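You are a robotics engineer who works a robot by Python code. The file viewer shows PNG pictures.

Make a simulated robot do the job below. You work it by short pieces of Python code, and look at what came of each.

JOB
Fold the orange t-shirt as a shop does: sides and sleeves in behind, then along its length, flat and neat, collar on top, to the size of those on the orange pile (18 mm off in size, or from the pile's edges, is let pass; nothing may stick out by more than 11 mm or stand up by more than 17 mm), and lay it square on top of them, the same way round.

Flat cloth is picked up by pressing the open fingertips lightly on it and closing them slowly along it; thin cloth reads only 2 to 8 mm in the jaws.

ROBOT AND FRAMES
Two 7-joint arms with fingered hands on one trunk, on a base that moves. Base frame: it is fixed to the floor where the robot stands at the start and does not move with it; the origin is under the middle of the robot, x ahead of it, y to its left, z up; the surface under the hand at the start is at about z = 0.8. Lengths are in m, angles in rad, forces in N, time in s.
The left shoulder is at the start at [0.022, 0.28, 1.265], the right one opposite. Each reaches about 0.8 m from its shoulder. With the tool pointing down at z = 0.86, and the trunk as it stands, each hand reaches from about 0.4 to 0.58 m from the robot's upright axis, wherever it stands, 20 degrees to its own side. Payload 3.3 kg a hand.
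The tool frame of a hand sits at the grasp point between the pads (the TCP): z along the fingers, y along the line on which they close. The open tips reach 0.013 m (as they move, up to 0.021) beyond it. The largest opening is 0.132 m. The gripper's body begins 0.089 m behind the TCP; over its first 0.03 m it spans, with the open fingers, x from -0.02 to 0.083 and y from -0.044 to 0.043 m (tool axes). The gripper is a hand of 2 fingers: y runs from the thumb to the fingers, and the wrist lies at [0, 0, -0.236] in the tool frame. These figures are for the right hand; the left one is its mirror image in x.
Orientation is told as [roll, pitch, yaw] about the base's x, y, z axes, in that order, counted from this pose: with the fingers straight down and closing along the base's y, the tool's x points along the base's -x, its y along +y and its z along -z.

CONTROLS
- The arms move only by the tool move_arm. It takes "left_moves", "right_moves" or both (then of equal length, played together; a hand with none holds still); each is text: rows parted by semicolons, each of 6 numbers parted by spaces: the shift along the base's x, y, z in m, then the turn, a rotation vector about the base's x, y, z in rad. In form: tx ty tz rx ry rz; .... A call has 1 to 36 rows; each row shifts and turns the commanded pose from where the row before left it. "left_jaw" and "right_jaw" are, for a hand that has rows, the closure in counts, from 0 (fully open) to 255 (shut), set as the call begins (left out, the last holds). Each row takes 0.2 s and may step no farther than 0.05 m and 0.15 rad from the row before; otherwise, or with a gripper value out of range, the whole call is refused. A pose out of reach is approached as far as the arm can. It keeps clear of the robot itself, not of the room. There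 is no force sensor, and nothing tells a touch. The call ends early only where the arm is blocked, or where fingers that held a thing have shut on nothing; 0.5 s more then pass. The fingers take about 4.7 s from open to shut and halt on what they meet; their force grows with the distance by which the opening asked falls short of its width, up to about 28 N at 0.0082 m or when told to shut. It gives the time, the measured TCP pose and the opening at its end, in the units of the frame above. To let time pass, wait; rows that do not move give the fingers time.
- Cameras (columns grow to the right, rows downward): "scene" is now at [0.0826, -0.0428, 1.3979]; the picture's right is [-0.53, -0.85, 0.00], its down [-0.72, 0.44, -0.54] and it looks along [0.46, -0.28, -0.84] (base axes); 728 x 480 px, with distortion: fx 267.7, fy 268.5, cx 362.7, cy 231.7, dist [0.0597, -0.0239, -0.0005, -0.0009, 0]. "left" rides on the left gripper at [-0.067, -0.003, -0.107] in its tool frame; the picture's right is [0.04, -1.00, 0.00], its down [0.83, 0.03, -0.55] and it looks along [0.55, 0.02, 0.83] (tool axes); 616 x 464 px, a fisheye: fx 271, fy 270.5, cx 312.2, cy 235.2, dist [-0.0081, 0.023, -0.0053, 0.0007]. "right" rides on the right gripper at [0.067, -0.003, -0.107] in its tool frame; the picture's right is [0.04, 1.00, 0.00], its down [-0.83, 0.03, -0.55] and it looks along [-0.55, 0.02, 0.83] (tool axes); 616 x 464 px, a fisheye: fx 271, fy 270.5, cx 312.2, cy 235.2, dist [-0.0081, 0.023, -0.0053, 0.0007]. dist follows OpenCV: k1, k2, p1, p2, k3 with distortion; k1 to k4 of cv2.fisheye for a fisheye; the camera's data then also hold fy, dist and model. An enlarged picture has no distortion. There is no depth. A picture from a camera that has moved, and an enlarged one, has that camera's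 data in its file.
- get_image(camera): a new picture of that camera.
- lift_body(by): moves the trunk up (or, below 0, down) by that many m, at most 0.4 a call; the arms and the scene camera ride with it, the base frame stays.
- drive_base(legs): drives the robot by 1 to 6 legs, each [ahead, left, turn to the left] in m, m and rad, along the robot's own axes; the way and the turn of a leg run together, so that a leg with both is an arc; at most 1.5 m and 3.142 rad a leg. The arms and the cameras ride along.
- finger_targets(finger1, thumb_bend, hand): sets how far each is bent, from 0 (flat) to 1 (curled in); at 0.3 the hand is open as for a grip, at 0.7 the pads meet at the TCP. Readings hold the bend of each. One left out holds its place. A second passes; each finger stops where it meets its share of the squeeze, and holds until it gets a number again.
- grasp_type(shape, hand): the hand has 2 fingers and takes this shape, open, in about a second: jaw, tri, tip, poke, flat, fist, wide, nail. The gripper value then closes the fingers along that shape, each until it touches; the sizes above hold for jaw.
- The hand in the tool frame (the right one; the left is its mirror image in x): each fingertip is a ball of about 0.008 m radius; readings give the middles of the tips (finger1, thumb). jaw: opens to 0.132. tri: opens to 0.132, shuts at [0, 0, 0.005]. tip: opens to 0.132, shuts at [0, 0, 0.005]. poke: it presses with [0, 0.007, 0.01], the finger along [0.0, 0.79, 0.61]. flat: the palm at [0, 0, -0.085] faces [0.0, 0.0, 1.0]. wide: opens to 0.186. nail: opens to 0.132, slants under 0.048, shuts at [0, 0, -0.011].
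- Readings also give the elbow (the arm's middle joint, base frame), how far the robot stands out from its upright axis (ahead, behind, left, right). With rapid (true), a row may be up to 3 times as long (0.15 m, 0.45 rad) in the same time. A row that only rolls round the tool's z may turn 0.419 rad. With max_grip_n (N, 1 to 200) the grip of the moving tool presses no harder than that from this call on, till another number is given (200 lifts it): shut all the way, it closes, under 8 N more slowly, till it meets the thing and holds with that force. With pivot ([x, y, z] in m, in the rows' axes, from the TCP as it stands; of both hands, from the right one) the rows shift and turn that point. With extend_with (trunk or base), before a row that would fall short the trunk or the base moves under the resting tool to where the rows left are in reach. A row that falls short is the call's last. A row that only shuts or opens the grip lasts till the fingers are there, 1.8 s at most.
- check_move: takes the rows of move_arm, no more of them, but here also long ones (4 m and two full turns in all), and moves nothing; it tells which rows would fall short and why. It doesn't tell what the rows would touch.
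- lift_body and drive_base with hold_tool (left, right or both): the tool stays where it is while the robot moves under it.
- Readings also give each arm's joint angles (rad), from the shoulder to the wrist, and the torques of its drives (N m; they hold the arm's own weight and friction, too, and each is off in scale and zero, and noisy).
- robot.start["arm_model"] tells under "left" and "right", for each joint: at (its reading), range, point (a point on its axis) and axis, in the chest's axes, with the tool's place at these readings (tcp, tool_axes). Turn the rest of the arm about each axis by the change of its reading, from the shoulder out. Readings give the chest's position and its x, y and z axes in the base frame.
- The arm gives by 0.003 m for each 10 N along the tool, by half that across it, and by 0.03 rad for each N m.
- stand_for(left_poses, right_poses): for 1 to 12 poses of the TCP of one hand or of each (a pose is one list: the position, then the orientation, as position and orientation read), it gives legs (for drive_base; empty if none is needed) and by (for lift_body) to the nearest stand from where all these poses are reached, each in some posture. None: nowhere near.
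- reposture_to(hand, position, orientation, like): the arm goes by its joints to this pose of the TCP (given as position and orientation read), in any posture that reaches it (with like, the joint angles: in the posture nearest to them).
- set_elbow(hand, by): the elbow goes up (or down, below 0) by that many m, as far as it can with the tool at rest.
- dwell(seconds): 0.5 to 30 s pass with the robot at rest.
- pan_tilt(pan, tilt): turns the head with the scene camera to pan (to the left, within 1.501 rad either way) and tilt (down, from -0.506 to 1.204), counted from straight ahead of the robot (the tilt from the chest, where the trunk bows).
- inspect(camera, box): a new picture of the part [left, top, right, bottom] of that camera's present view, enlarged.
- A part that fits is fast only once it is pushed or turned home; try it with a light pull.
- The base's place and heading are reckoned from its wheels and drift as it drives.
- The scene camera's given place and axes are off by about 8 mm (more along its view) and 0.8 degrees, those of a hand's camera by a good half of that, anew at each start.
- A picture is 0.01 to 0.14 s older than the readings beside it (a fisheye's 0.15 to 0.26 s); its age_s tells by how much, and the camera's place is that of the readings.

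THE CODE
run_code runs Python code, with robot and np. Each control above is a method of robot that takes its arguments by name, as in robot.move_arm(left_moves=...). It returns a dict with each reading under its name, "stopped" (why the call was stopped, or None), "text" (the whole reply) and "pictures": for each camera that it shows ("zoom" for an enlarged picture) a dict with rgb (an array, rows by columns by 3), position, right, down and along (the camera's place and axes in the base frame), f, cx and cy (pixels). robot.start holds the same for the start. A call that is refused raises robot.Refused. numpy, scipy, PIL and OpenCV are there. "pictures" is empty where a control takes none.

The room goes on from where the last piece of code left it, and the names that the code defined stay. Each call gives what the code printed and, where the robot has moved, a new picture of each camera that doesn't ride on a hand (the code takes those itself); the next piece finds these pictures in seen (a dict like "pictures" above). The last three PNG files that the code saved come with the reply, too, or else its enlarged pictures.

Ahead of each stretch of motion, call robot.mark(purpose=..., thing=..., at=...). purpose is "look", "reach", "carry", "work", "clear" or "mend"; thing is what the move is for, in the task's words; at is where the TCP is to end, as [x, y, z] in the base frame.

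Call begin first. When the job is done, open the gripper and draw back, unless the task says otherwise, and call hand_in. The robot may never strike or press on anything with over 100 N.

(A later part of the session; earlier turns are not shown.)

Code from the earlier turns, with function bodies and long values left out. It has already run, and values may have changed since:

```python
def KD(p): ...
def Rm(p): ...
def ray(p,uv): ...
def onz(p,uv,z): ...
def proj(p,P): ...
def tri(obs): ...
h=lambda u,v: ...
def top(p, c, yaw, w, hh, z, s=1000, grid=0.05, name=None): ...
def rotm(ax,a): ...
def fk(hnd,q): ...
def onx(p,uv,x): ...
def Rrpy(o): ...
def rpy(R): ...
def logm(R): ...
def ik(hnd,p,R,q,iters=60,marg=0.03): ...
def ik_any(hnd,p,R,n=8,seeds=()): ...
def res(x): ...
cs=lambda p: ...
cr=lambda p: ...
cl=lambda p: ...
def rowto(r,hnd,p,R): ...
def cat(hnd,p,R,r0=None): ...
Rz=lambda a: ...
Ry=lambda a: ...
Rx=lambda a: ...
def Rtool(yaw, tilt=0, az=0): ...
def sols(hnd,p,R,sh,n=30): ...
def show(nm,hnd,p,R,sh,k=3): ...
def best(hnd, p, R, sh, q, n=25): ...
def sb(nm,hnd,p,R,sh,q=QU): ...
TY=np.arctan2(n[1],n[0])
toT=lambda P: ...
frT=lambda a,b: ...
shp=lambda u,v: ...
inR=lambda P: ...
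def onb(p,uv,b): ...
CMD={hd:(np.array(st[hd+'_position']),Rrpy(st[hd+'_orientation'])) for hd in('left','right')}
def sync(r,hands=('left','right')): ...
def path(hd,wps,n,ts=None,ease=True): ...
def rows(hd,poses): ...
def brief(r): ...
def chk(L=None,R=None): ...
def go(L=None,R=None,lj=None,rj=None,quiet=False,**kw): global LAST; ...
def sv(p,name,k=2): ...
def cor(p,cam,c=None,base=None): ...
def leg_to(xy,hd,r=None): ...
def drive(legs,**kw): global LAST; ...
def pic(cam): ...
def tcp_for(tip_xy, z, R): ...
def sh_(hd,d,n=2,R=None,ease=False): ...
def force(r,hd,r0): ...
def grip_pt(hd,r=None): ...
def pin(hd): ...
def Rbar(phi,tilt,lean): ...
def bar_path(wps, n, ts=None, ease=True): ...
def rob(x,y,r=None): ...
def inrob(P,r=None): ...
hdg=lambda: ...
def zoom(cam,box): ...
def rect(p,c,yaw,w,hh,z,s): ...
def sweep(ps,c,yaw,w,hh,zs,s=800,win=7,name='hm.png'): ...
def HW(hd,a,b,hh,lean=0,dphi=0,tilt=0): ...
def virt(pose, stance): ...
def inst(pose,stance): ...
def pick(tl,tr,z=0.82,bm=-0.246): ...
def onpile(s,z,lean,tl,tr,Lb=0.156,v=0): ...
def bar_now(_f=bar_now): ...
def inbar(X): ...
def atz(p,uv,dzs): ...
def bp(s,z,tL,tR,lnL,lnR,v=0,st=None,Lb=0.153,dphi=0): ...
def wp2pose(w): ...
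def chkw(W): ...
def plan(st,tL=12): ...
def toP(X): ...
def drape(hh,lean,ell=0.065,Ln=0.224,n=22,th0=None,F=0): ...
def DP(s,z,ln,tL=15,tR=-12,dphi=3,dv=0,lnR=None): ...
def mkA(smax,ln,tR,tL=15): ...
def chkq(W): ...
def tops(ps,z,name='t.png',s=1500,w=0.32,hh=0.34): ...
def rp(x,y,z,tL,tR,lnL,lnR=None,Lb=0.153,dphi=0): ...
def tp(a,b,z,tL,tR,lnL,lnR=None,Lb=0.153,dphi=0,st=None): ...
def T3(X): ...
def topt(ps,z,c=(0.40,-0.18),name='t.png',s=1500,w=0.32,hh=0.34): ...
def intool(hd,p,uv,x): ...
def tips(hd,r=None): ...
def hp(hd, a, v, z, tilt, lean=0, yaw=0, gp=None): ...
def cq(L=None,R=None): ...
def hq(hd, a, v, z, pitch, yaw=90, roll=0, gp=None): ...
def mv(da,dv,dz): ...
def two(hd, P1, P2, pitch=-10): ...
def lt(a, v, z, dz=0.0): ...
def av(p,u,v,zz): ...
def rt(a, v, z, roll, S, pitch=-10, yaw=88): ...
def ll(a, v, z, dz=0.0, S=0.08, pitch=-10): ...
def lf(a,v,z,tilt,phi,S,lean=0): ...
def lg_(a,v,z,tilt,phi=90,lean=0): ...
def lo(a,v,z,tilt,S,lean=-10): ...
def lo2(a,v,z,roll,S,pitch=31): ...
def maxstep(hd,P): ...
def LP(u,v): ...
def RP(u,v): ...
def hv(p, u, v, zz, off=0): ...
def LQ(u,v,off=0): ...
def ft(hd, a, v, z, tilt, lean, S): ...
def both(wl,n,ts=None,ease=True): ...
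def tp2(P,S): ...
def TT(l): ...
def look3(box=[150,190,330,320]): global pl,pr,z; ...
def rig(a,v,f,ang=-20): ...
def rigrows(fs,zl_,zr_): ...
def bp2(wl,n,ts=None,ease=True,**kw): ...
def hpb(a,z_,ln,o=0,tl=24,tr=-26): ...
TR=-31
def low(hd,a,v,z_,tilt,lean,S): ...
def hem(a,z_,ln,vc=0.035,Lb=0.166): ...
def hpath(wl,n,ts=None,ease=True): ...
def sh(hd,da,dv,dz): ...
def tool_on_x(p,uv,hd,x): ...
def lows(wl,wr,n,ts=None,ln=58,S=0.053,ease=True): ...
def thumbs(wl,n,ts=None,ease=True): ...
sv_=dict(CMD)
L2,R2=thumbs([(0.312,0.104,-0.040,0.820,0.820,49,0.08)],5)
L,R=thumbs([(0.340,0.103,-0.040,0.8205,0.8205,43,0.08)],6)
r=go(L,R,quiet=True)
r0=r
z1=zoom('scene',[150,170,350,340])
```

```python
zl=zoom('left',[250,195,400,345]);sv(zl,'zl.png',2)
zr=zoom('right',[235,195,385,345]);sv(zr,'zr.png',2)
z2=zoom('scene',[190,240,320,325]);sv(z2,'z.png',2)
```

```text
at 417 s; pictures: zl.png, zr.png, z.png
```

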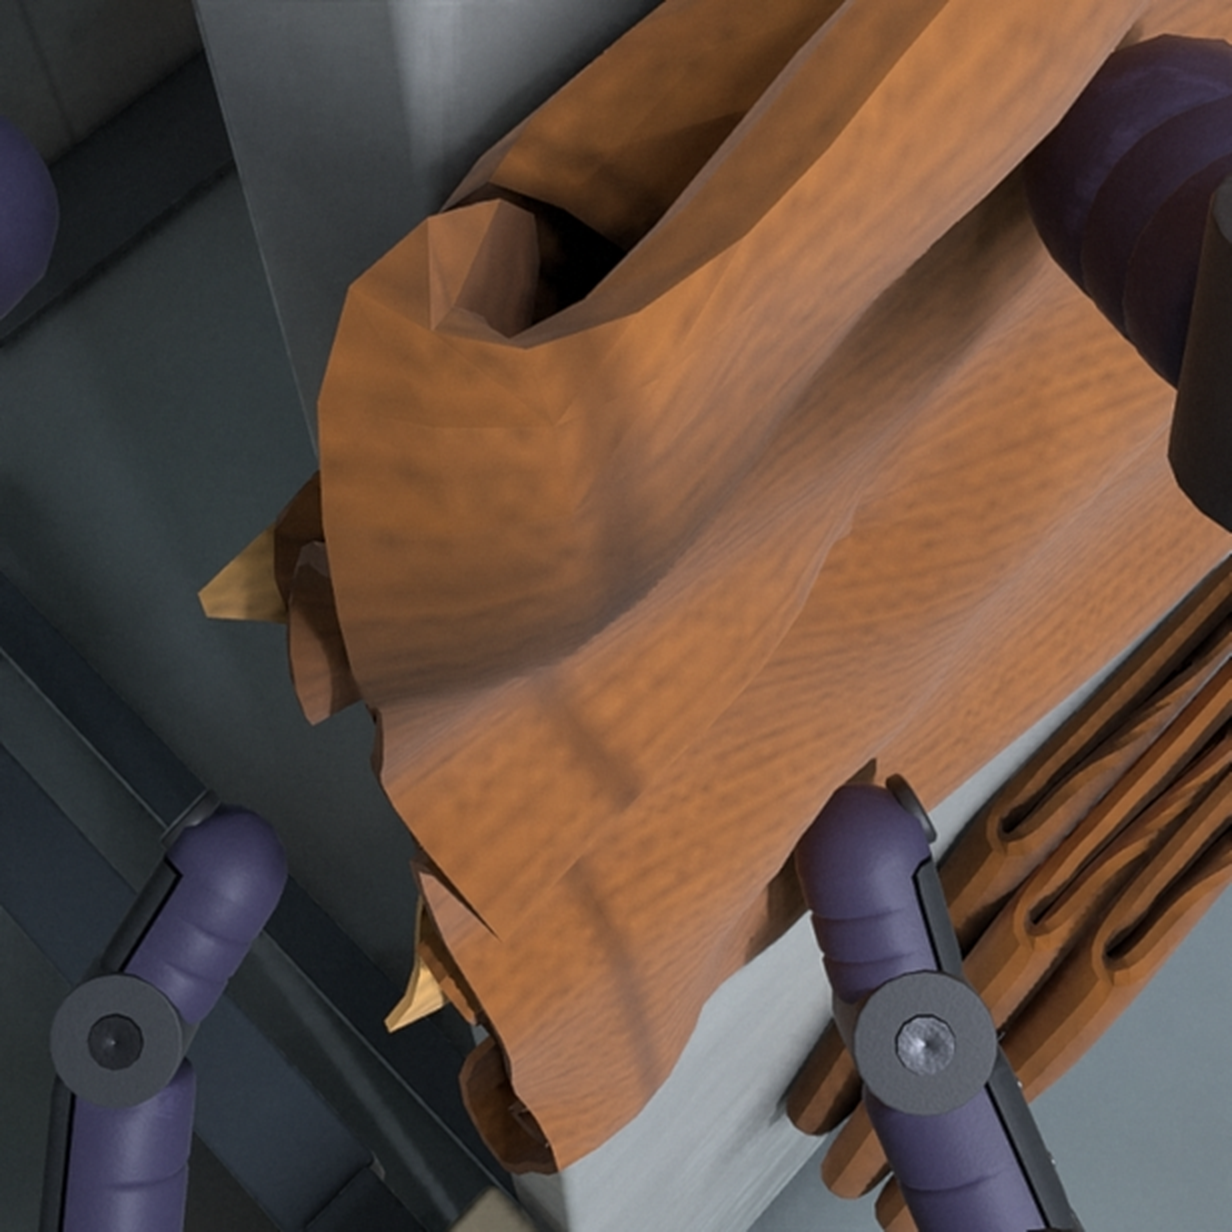

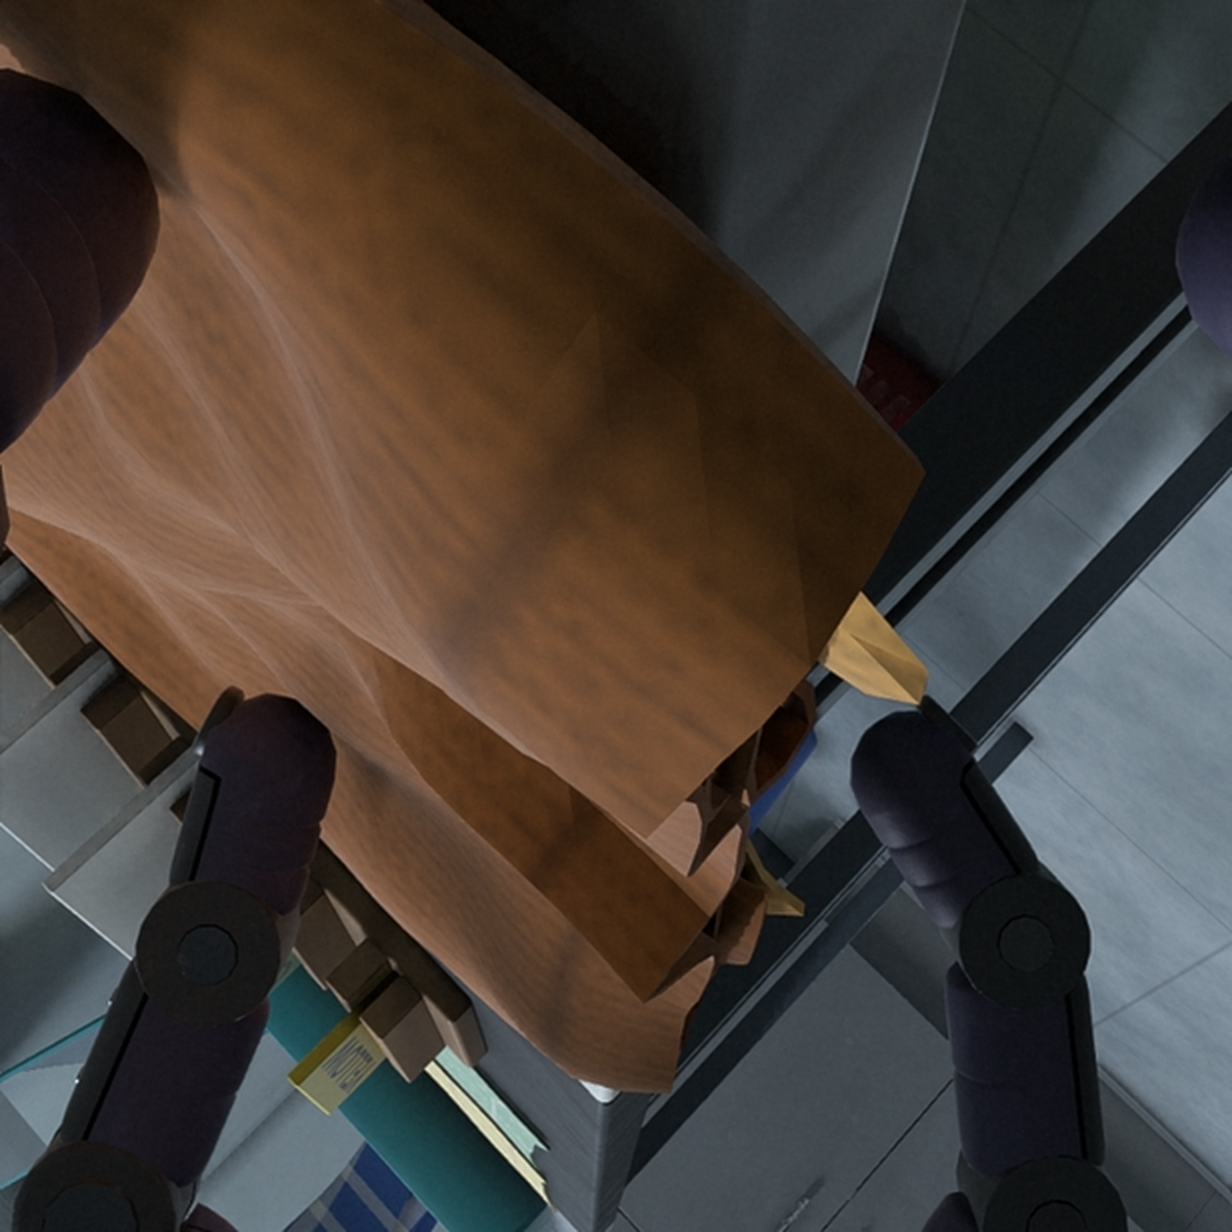

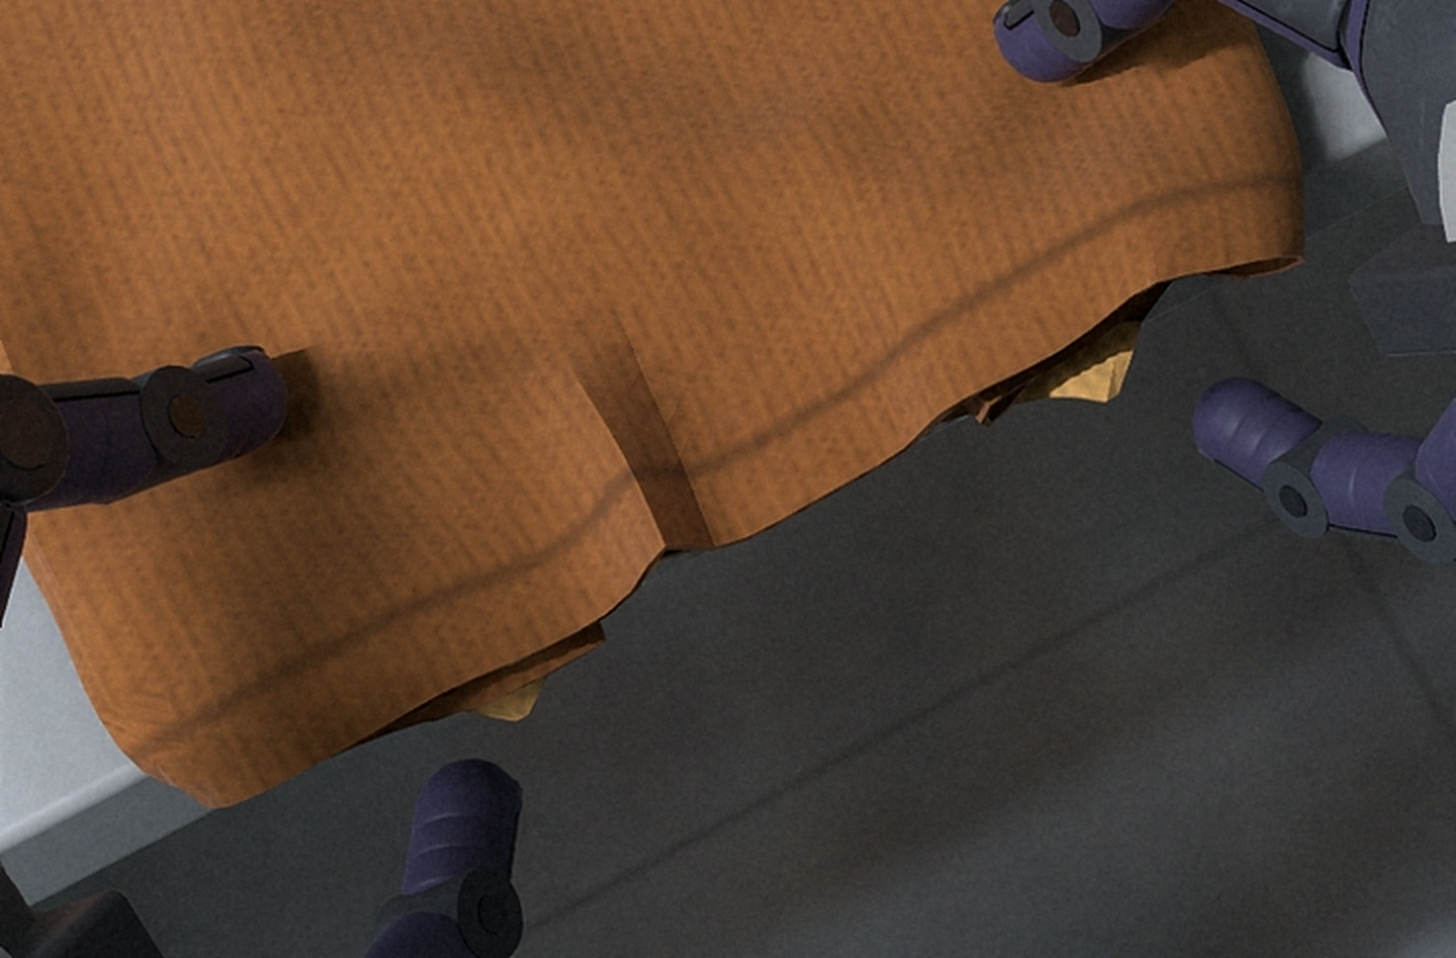

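```python
def T3v(l):
    X,e=tri(l);t=T3(X);return (round(t[0],4),round(t[1]+0.18,4),round(t[2],4),max(e))
print('Ltip',T3v([(z2,h(523,720)),(zl,h(202,607)),(zr,h(803,910))]))
print('Rtip',T3v([(z2,h(1110,402)),(zl,h(388,1028)),(zr,h(924,700))]))
print('Lflap',T3v([(z2,h(605,640)),(zl,h(312,724))]))
print('Rflap',T3v([(z2,h(985,424)),(zl,h(413,864))]))
print('pleat',T3v([(z2,h(666,545)),(zl,h(500,938)),(zr,h(645,1001))]))
print('Lcorner',T3v([(z2,h(220,807)),(zl,h(320,400))]),T3v([(z2,h(220,807)),(zr,h(672,1088))]))
print('Rcorner',T3v([(z2,h(1302,260)),(zl,h(555,1172))]),T3v([(z2,h(1302,260)),(zr,h(810,665))]))
print('Rhem',T3v([(z2,h(1160,280)),(zr,h(648,837))]))
```

```text
Ltip (np.float64(0.2793), np.float64(0.0831), np.float64(0.7955), 0.0005)
Rtip (np.float64(0.28), np.float64(-0.0218), np.float64(0.8007), 0.0009)
Lflap (np.float64(0.2827), np.float64(0.0661), np.float64(0.8006), 0.0001)
Rflap (np.float64(0.2913), np.float64(-0.0015), np.float64(0.7943), 0.0007)
pleat (np.float64(0.2838), np.float64(0.0492), np.float64(0.8184), 0.0008)
Lcorner (np.float64(0.2827), np.float64(0.1247), np.float64(0.8101), 0.0006) (np.float64(0.2779), np.float64(0.1225), np.float64(0.816), 0.0007)
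Rcorner (np.float64(0.2841), np.float64(-0.061), np.float64(0.8166), 0.0042) (np.float64(0.2811), np.float64(-0.0611), np.float64(0.8154), 0.0009)
Rhem (np.float64(0.2845), np.float64(-0.0386), np.float64(0.8229), 0.0003)
at 417 s; pictures: none, as the robot has not moved
```

```python
L,R=thumbs([(0.340,0.103,-0.040,0.8162,0.8162,43,0.08)],2,ease=False)
r=go(L,R,quiet=True);print(tips('left'),tips('right'),force(r,'left',r0).round(1),force(r,'right',r0).round(1))
L,R=thumbs([(0.322,0.106,-0.040,0.8162,0.8162,46,0.08)],4)
r=go(L,R,quiet=True);print(tips('left'),tips('right'),force(r,'left',r0).round(1),force(r,'right',r0).round(1))
look3([165,215,335,335]);z1=zoom('scene',[150,170,350,340]);top(z1,frT(0.39,-0.145),TY,0.32,0.38,0.824,s=3200,grid=0.05,name='t.png')
```

```text
[[0.2835, -0.0784, 0.766], [0.3396, -0.0785, 0.8194]] [[0.281, -0.2202, 0.763], [0.3394, -0.2201, 0.8186]] [-1.7  1.2  2.1] [-1.4 -1.6  2. ]
[[0.2688, -0.0756, 0.7624], [0.322, -0.0757, 0.8187]] [[0.2661, -0.2201, 0.7603], [0.322, -0.2199, 0.817]] [-0.4  2.2  2.5] [-0.2 -1.8  2.7]
at 420 s; pictures: scene, lr.png, z.png, t.png
```

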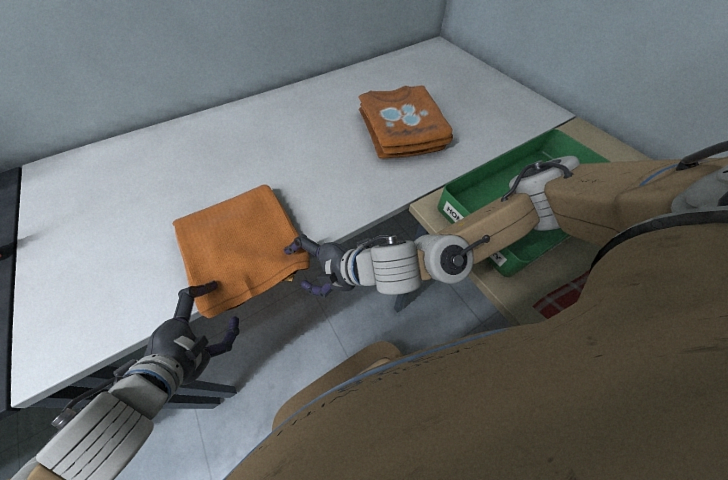

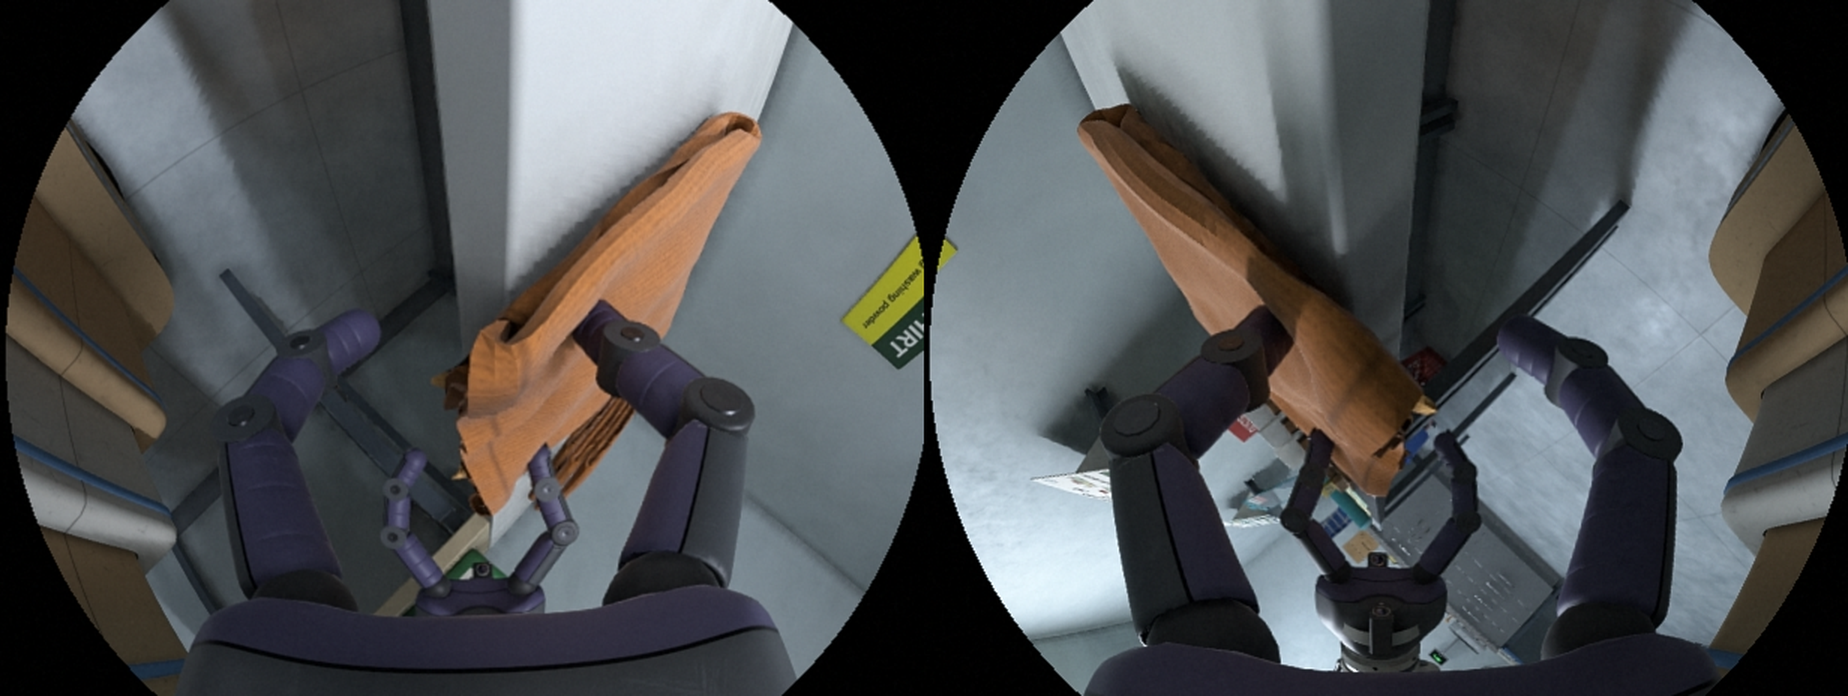

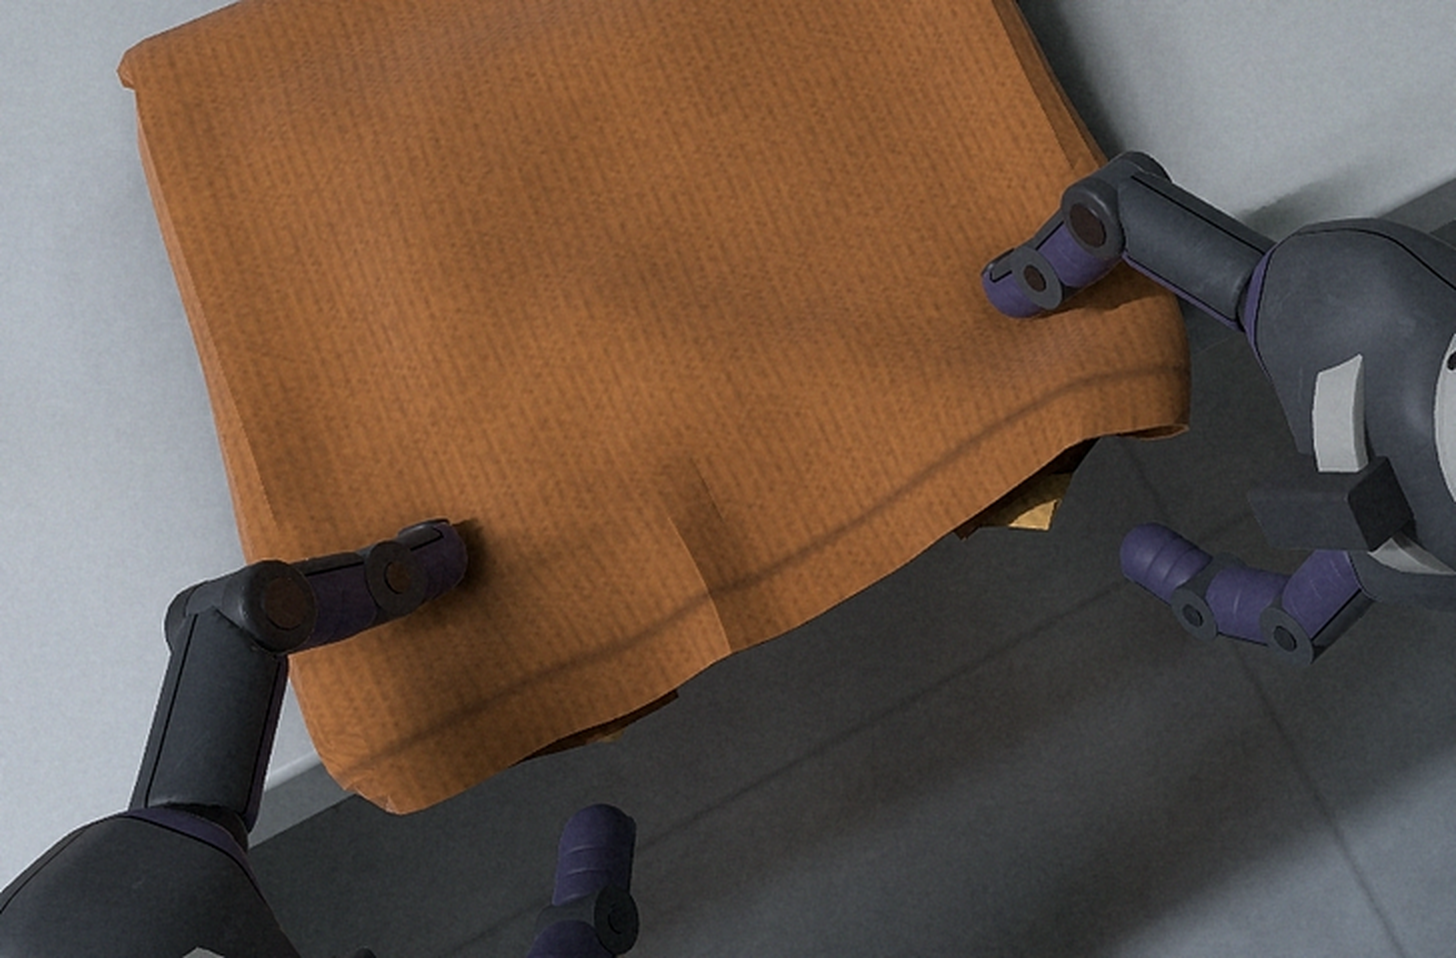

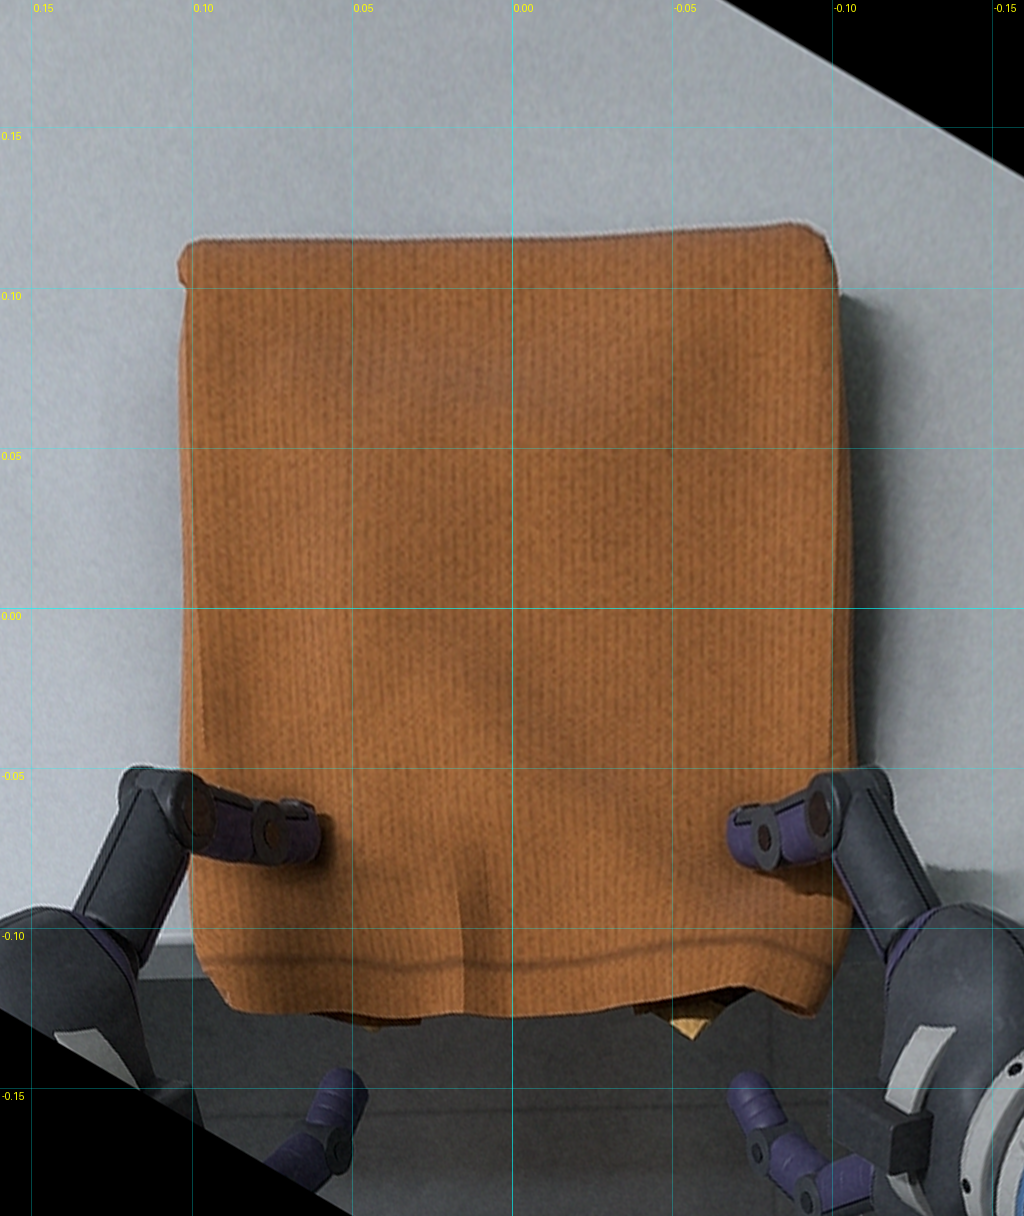

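```python
zl=zoom('left',[250,195,400,345]);sv(zl,'zl.png',2)
zr=zoom('right',[235,195,385,345]);sv(zr,'zr.png',2)
z2=zoom('scene',[190,245,320,330]);sv(z2,'z.png',2)
```

```text
at 420 s; pictures: zl.png, zr.png, z.png
```

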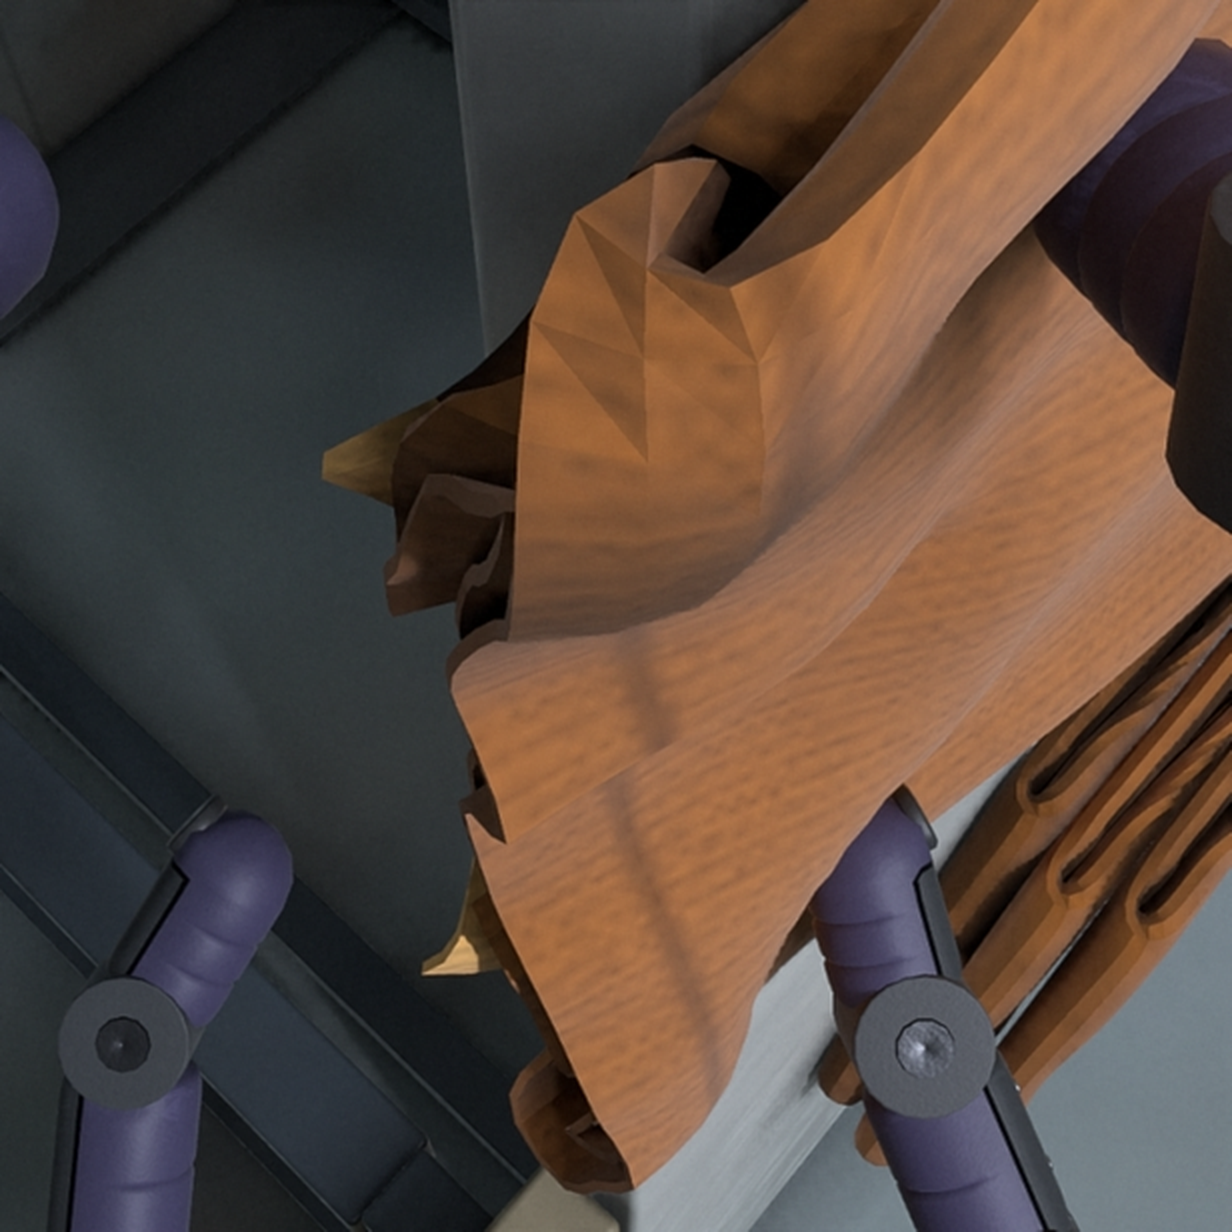

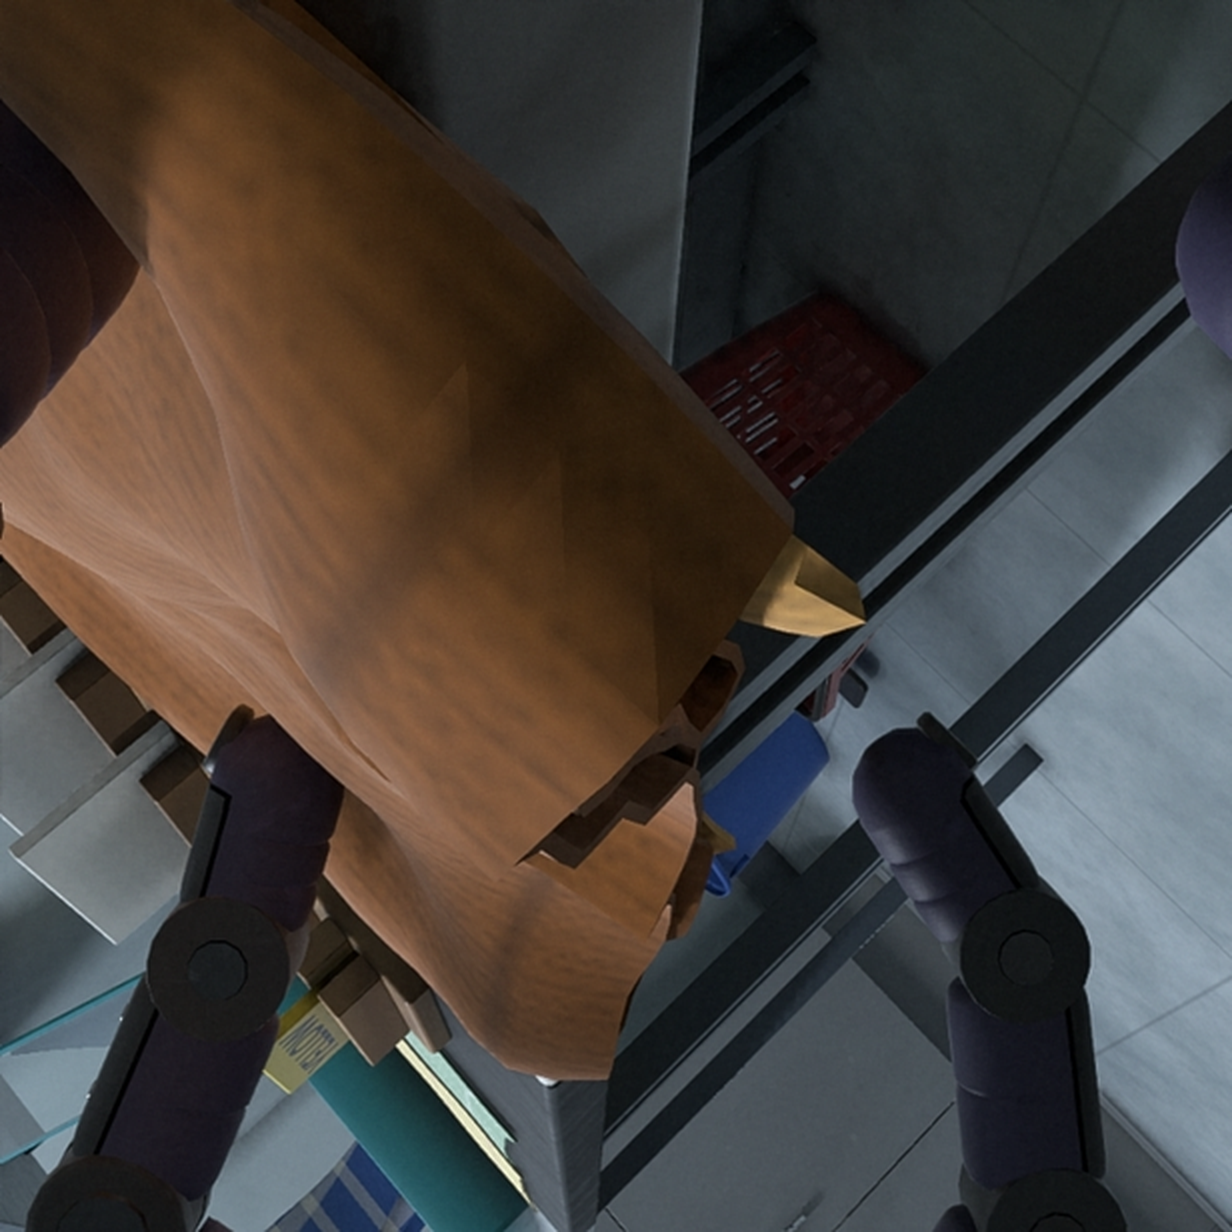

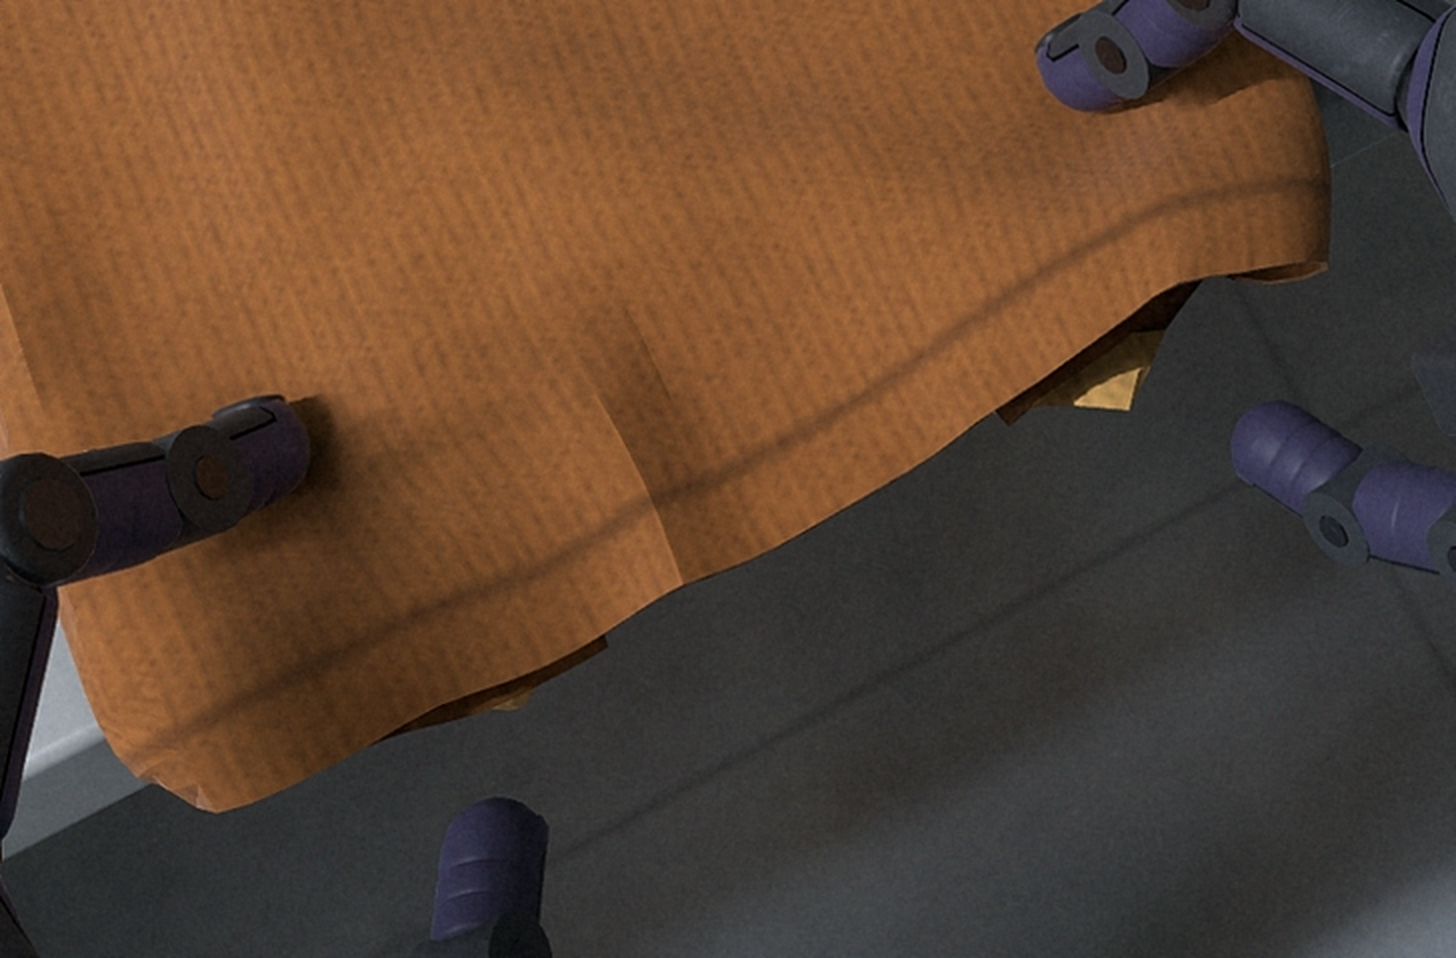

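```python
print('Ltip',T3v([(z2,h(516,711)),(zl,h(323,467)),(zr,h(735,848))]))
print('Rtip',T3v([(z2,h(1130,410)),(zl,h(422,968)),(zr,h(864,622))]))
print('Lflap',T3v([(z2,h(606,647)),(zl,h(392,614))]))
print('pleat',T3v([(z2,h(681,582)),(zl,h(503,843))]))
print('Lcorner',T3v([(z2,h(218,812)),(zl,h(531,322))]),T3v([(z2,h(218,812)),(zr,h(611,1078))]))
print('Rcorner',T3v([(z2,h(1327,265)),(zr,h(658,725))]))
print('Rhem',T3v([(z2,h(1190,283)),(zr,h(516,865))]))
for nm,zz_ in (('L',zl),):
    for uv in [(695,147),(640,168)]:
        print([np.round(T3(np.ravel(onz(zz_,h(*uv),q)))+[0,.18,0],3) for q in (0.8,0.806,0.812)])
```

```text
Ltip (np.float64(0.2751), np.float64(0.0881), np.float64(0.7876), 0.0007)
Rtip (np.float64(0.271), np.float64(-0.0199), np.float64(0.7916), 0.0011)
Lflap (np.float64(0.2758), np.float64(0.0708), np.float64(0.7925), 0.0001)
pleat (np.float64(0.2726), np.float64(0.0538), np.float64(0.8065), 0.0004)
Lcorner (np.float64(0.2744), np.float64(0.1282), np.float64(0.8077), 0.0011) (np.float64(0.269), np.float64(0.1259), np.float64(0.8124), 0.0015)
Rcorner (np.float64(0.2675), np.float64(-0.0602), np.float64(0.815), 0.0004)
Rhem (np.float64(0.2714), np.float64(-0.0387), np.float64(0.8218), 0.0007)
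[array([0.299, 0.112, 0.8  ]), array([0.29 , 0.125, 0.806]), array([0.282, 0.139, 0.812])]
[array([0.293, 0.115, 0.8  ]), array([0.286, 0.128, 0.806]), array([0.278, 0.141, 0.812])]
at 420 s; pictures: none, as the robot has not moved
```

```python
L,R=thumbs([(0.3025,0.107,-0.040,0.8148,0.8155,48,0.08)],5)
print(cq(L,R))
r=go(L,R,quiet=True);print(tips('left'),tips('right'),force(r,'left',r0).round(1),force(r,'right',r0).round(1))
look3([165,215,335,340]);z1=zoom('scene',[150,170,350,340]);top(z1,frT(0.37,-0.145),TY,0.32,0.38,0.824,s=3200,grid=0.05,name='t.png')
```

```text
every row is in reach
[[0.2515, -0.0745, 0.7594], [0.3028, -0.0746, 0.8175]] [[0.2485, -0.2209, 0.758], [0.3024, -0.2208, 0.8166]] [1.2 2.2 1.8] [ 1.6 -1.1  1.5]
at 421 s; pictures: scene, lr.png, z.png, t.png
```

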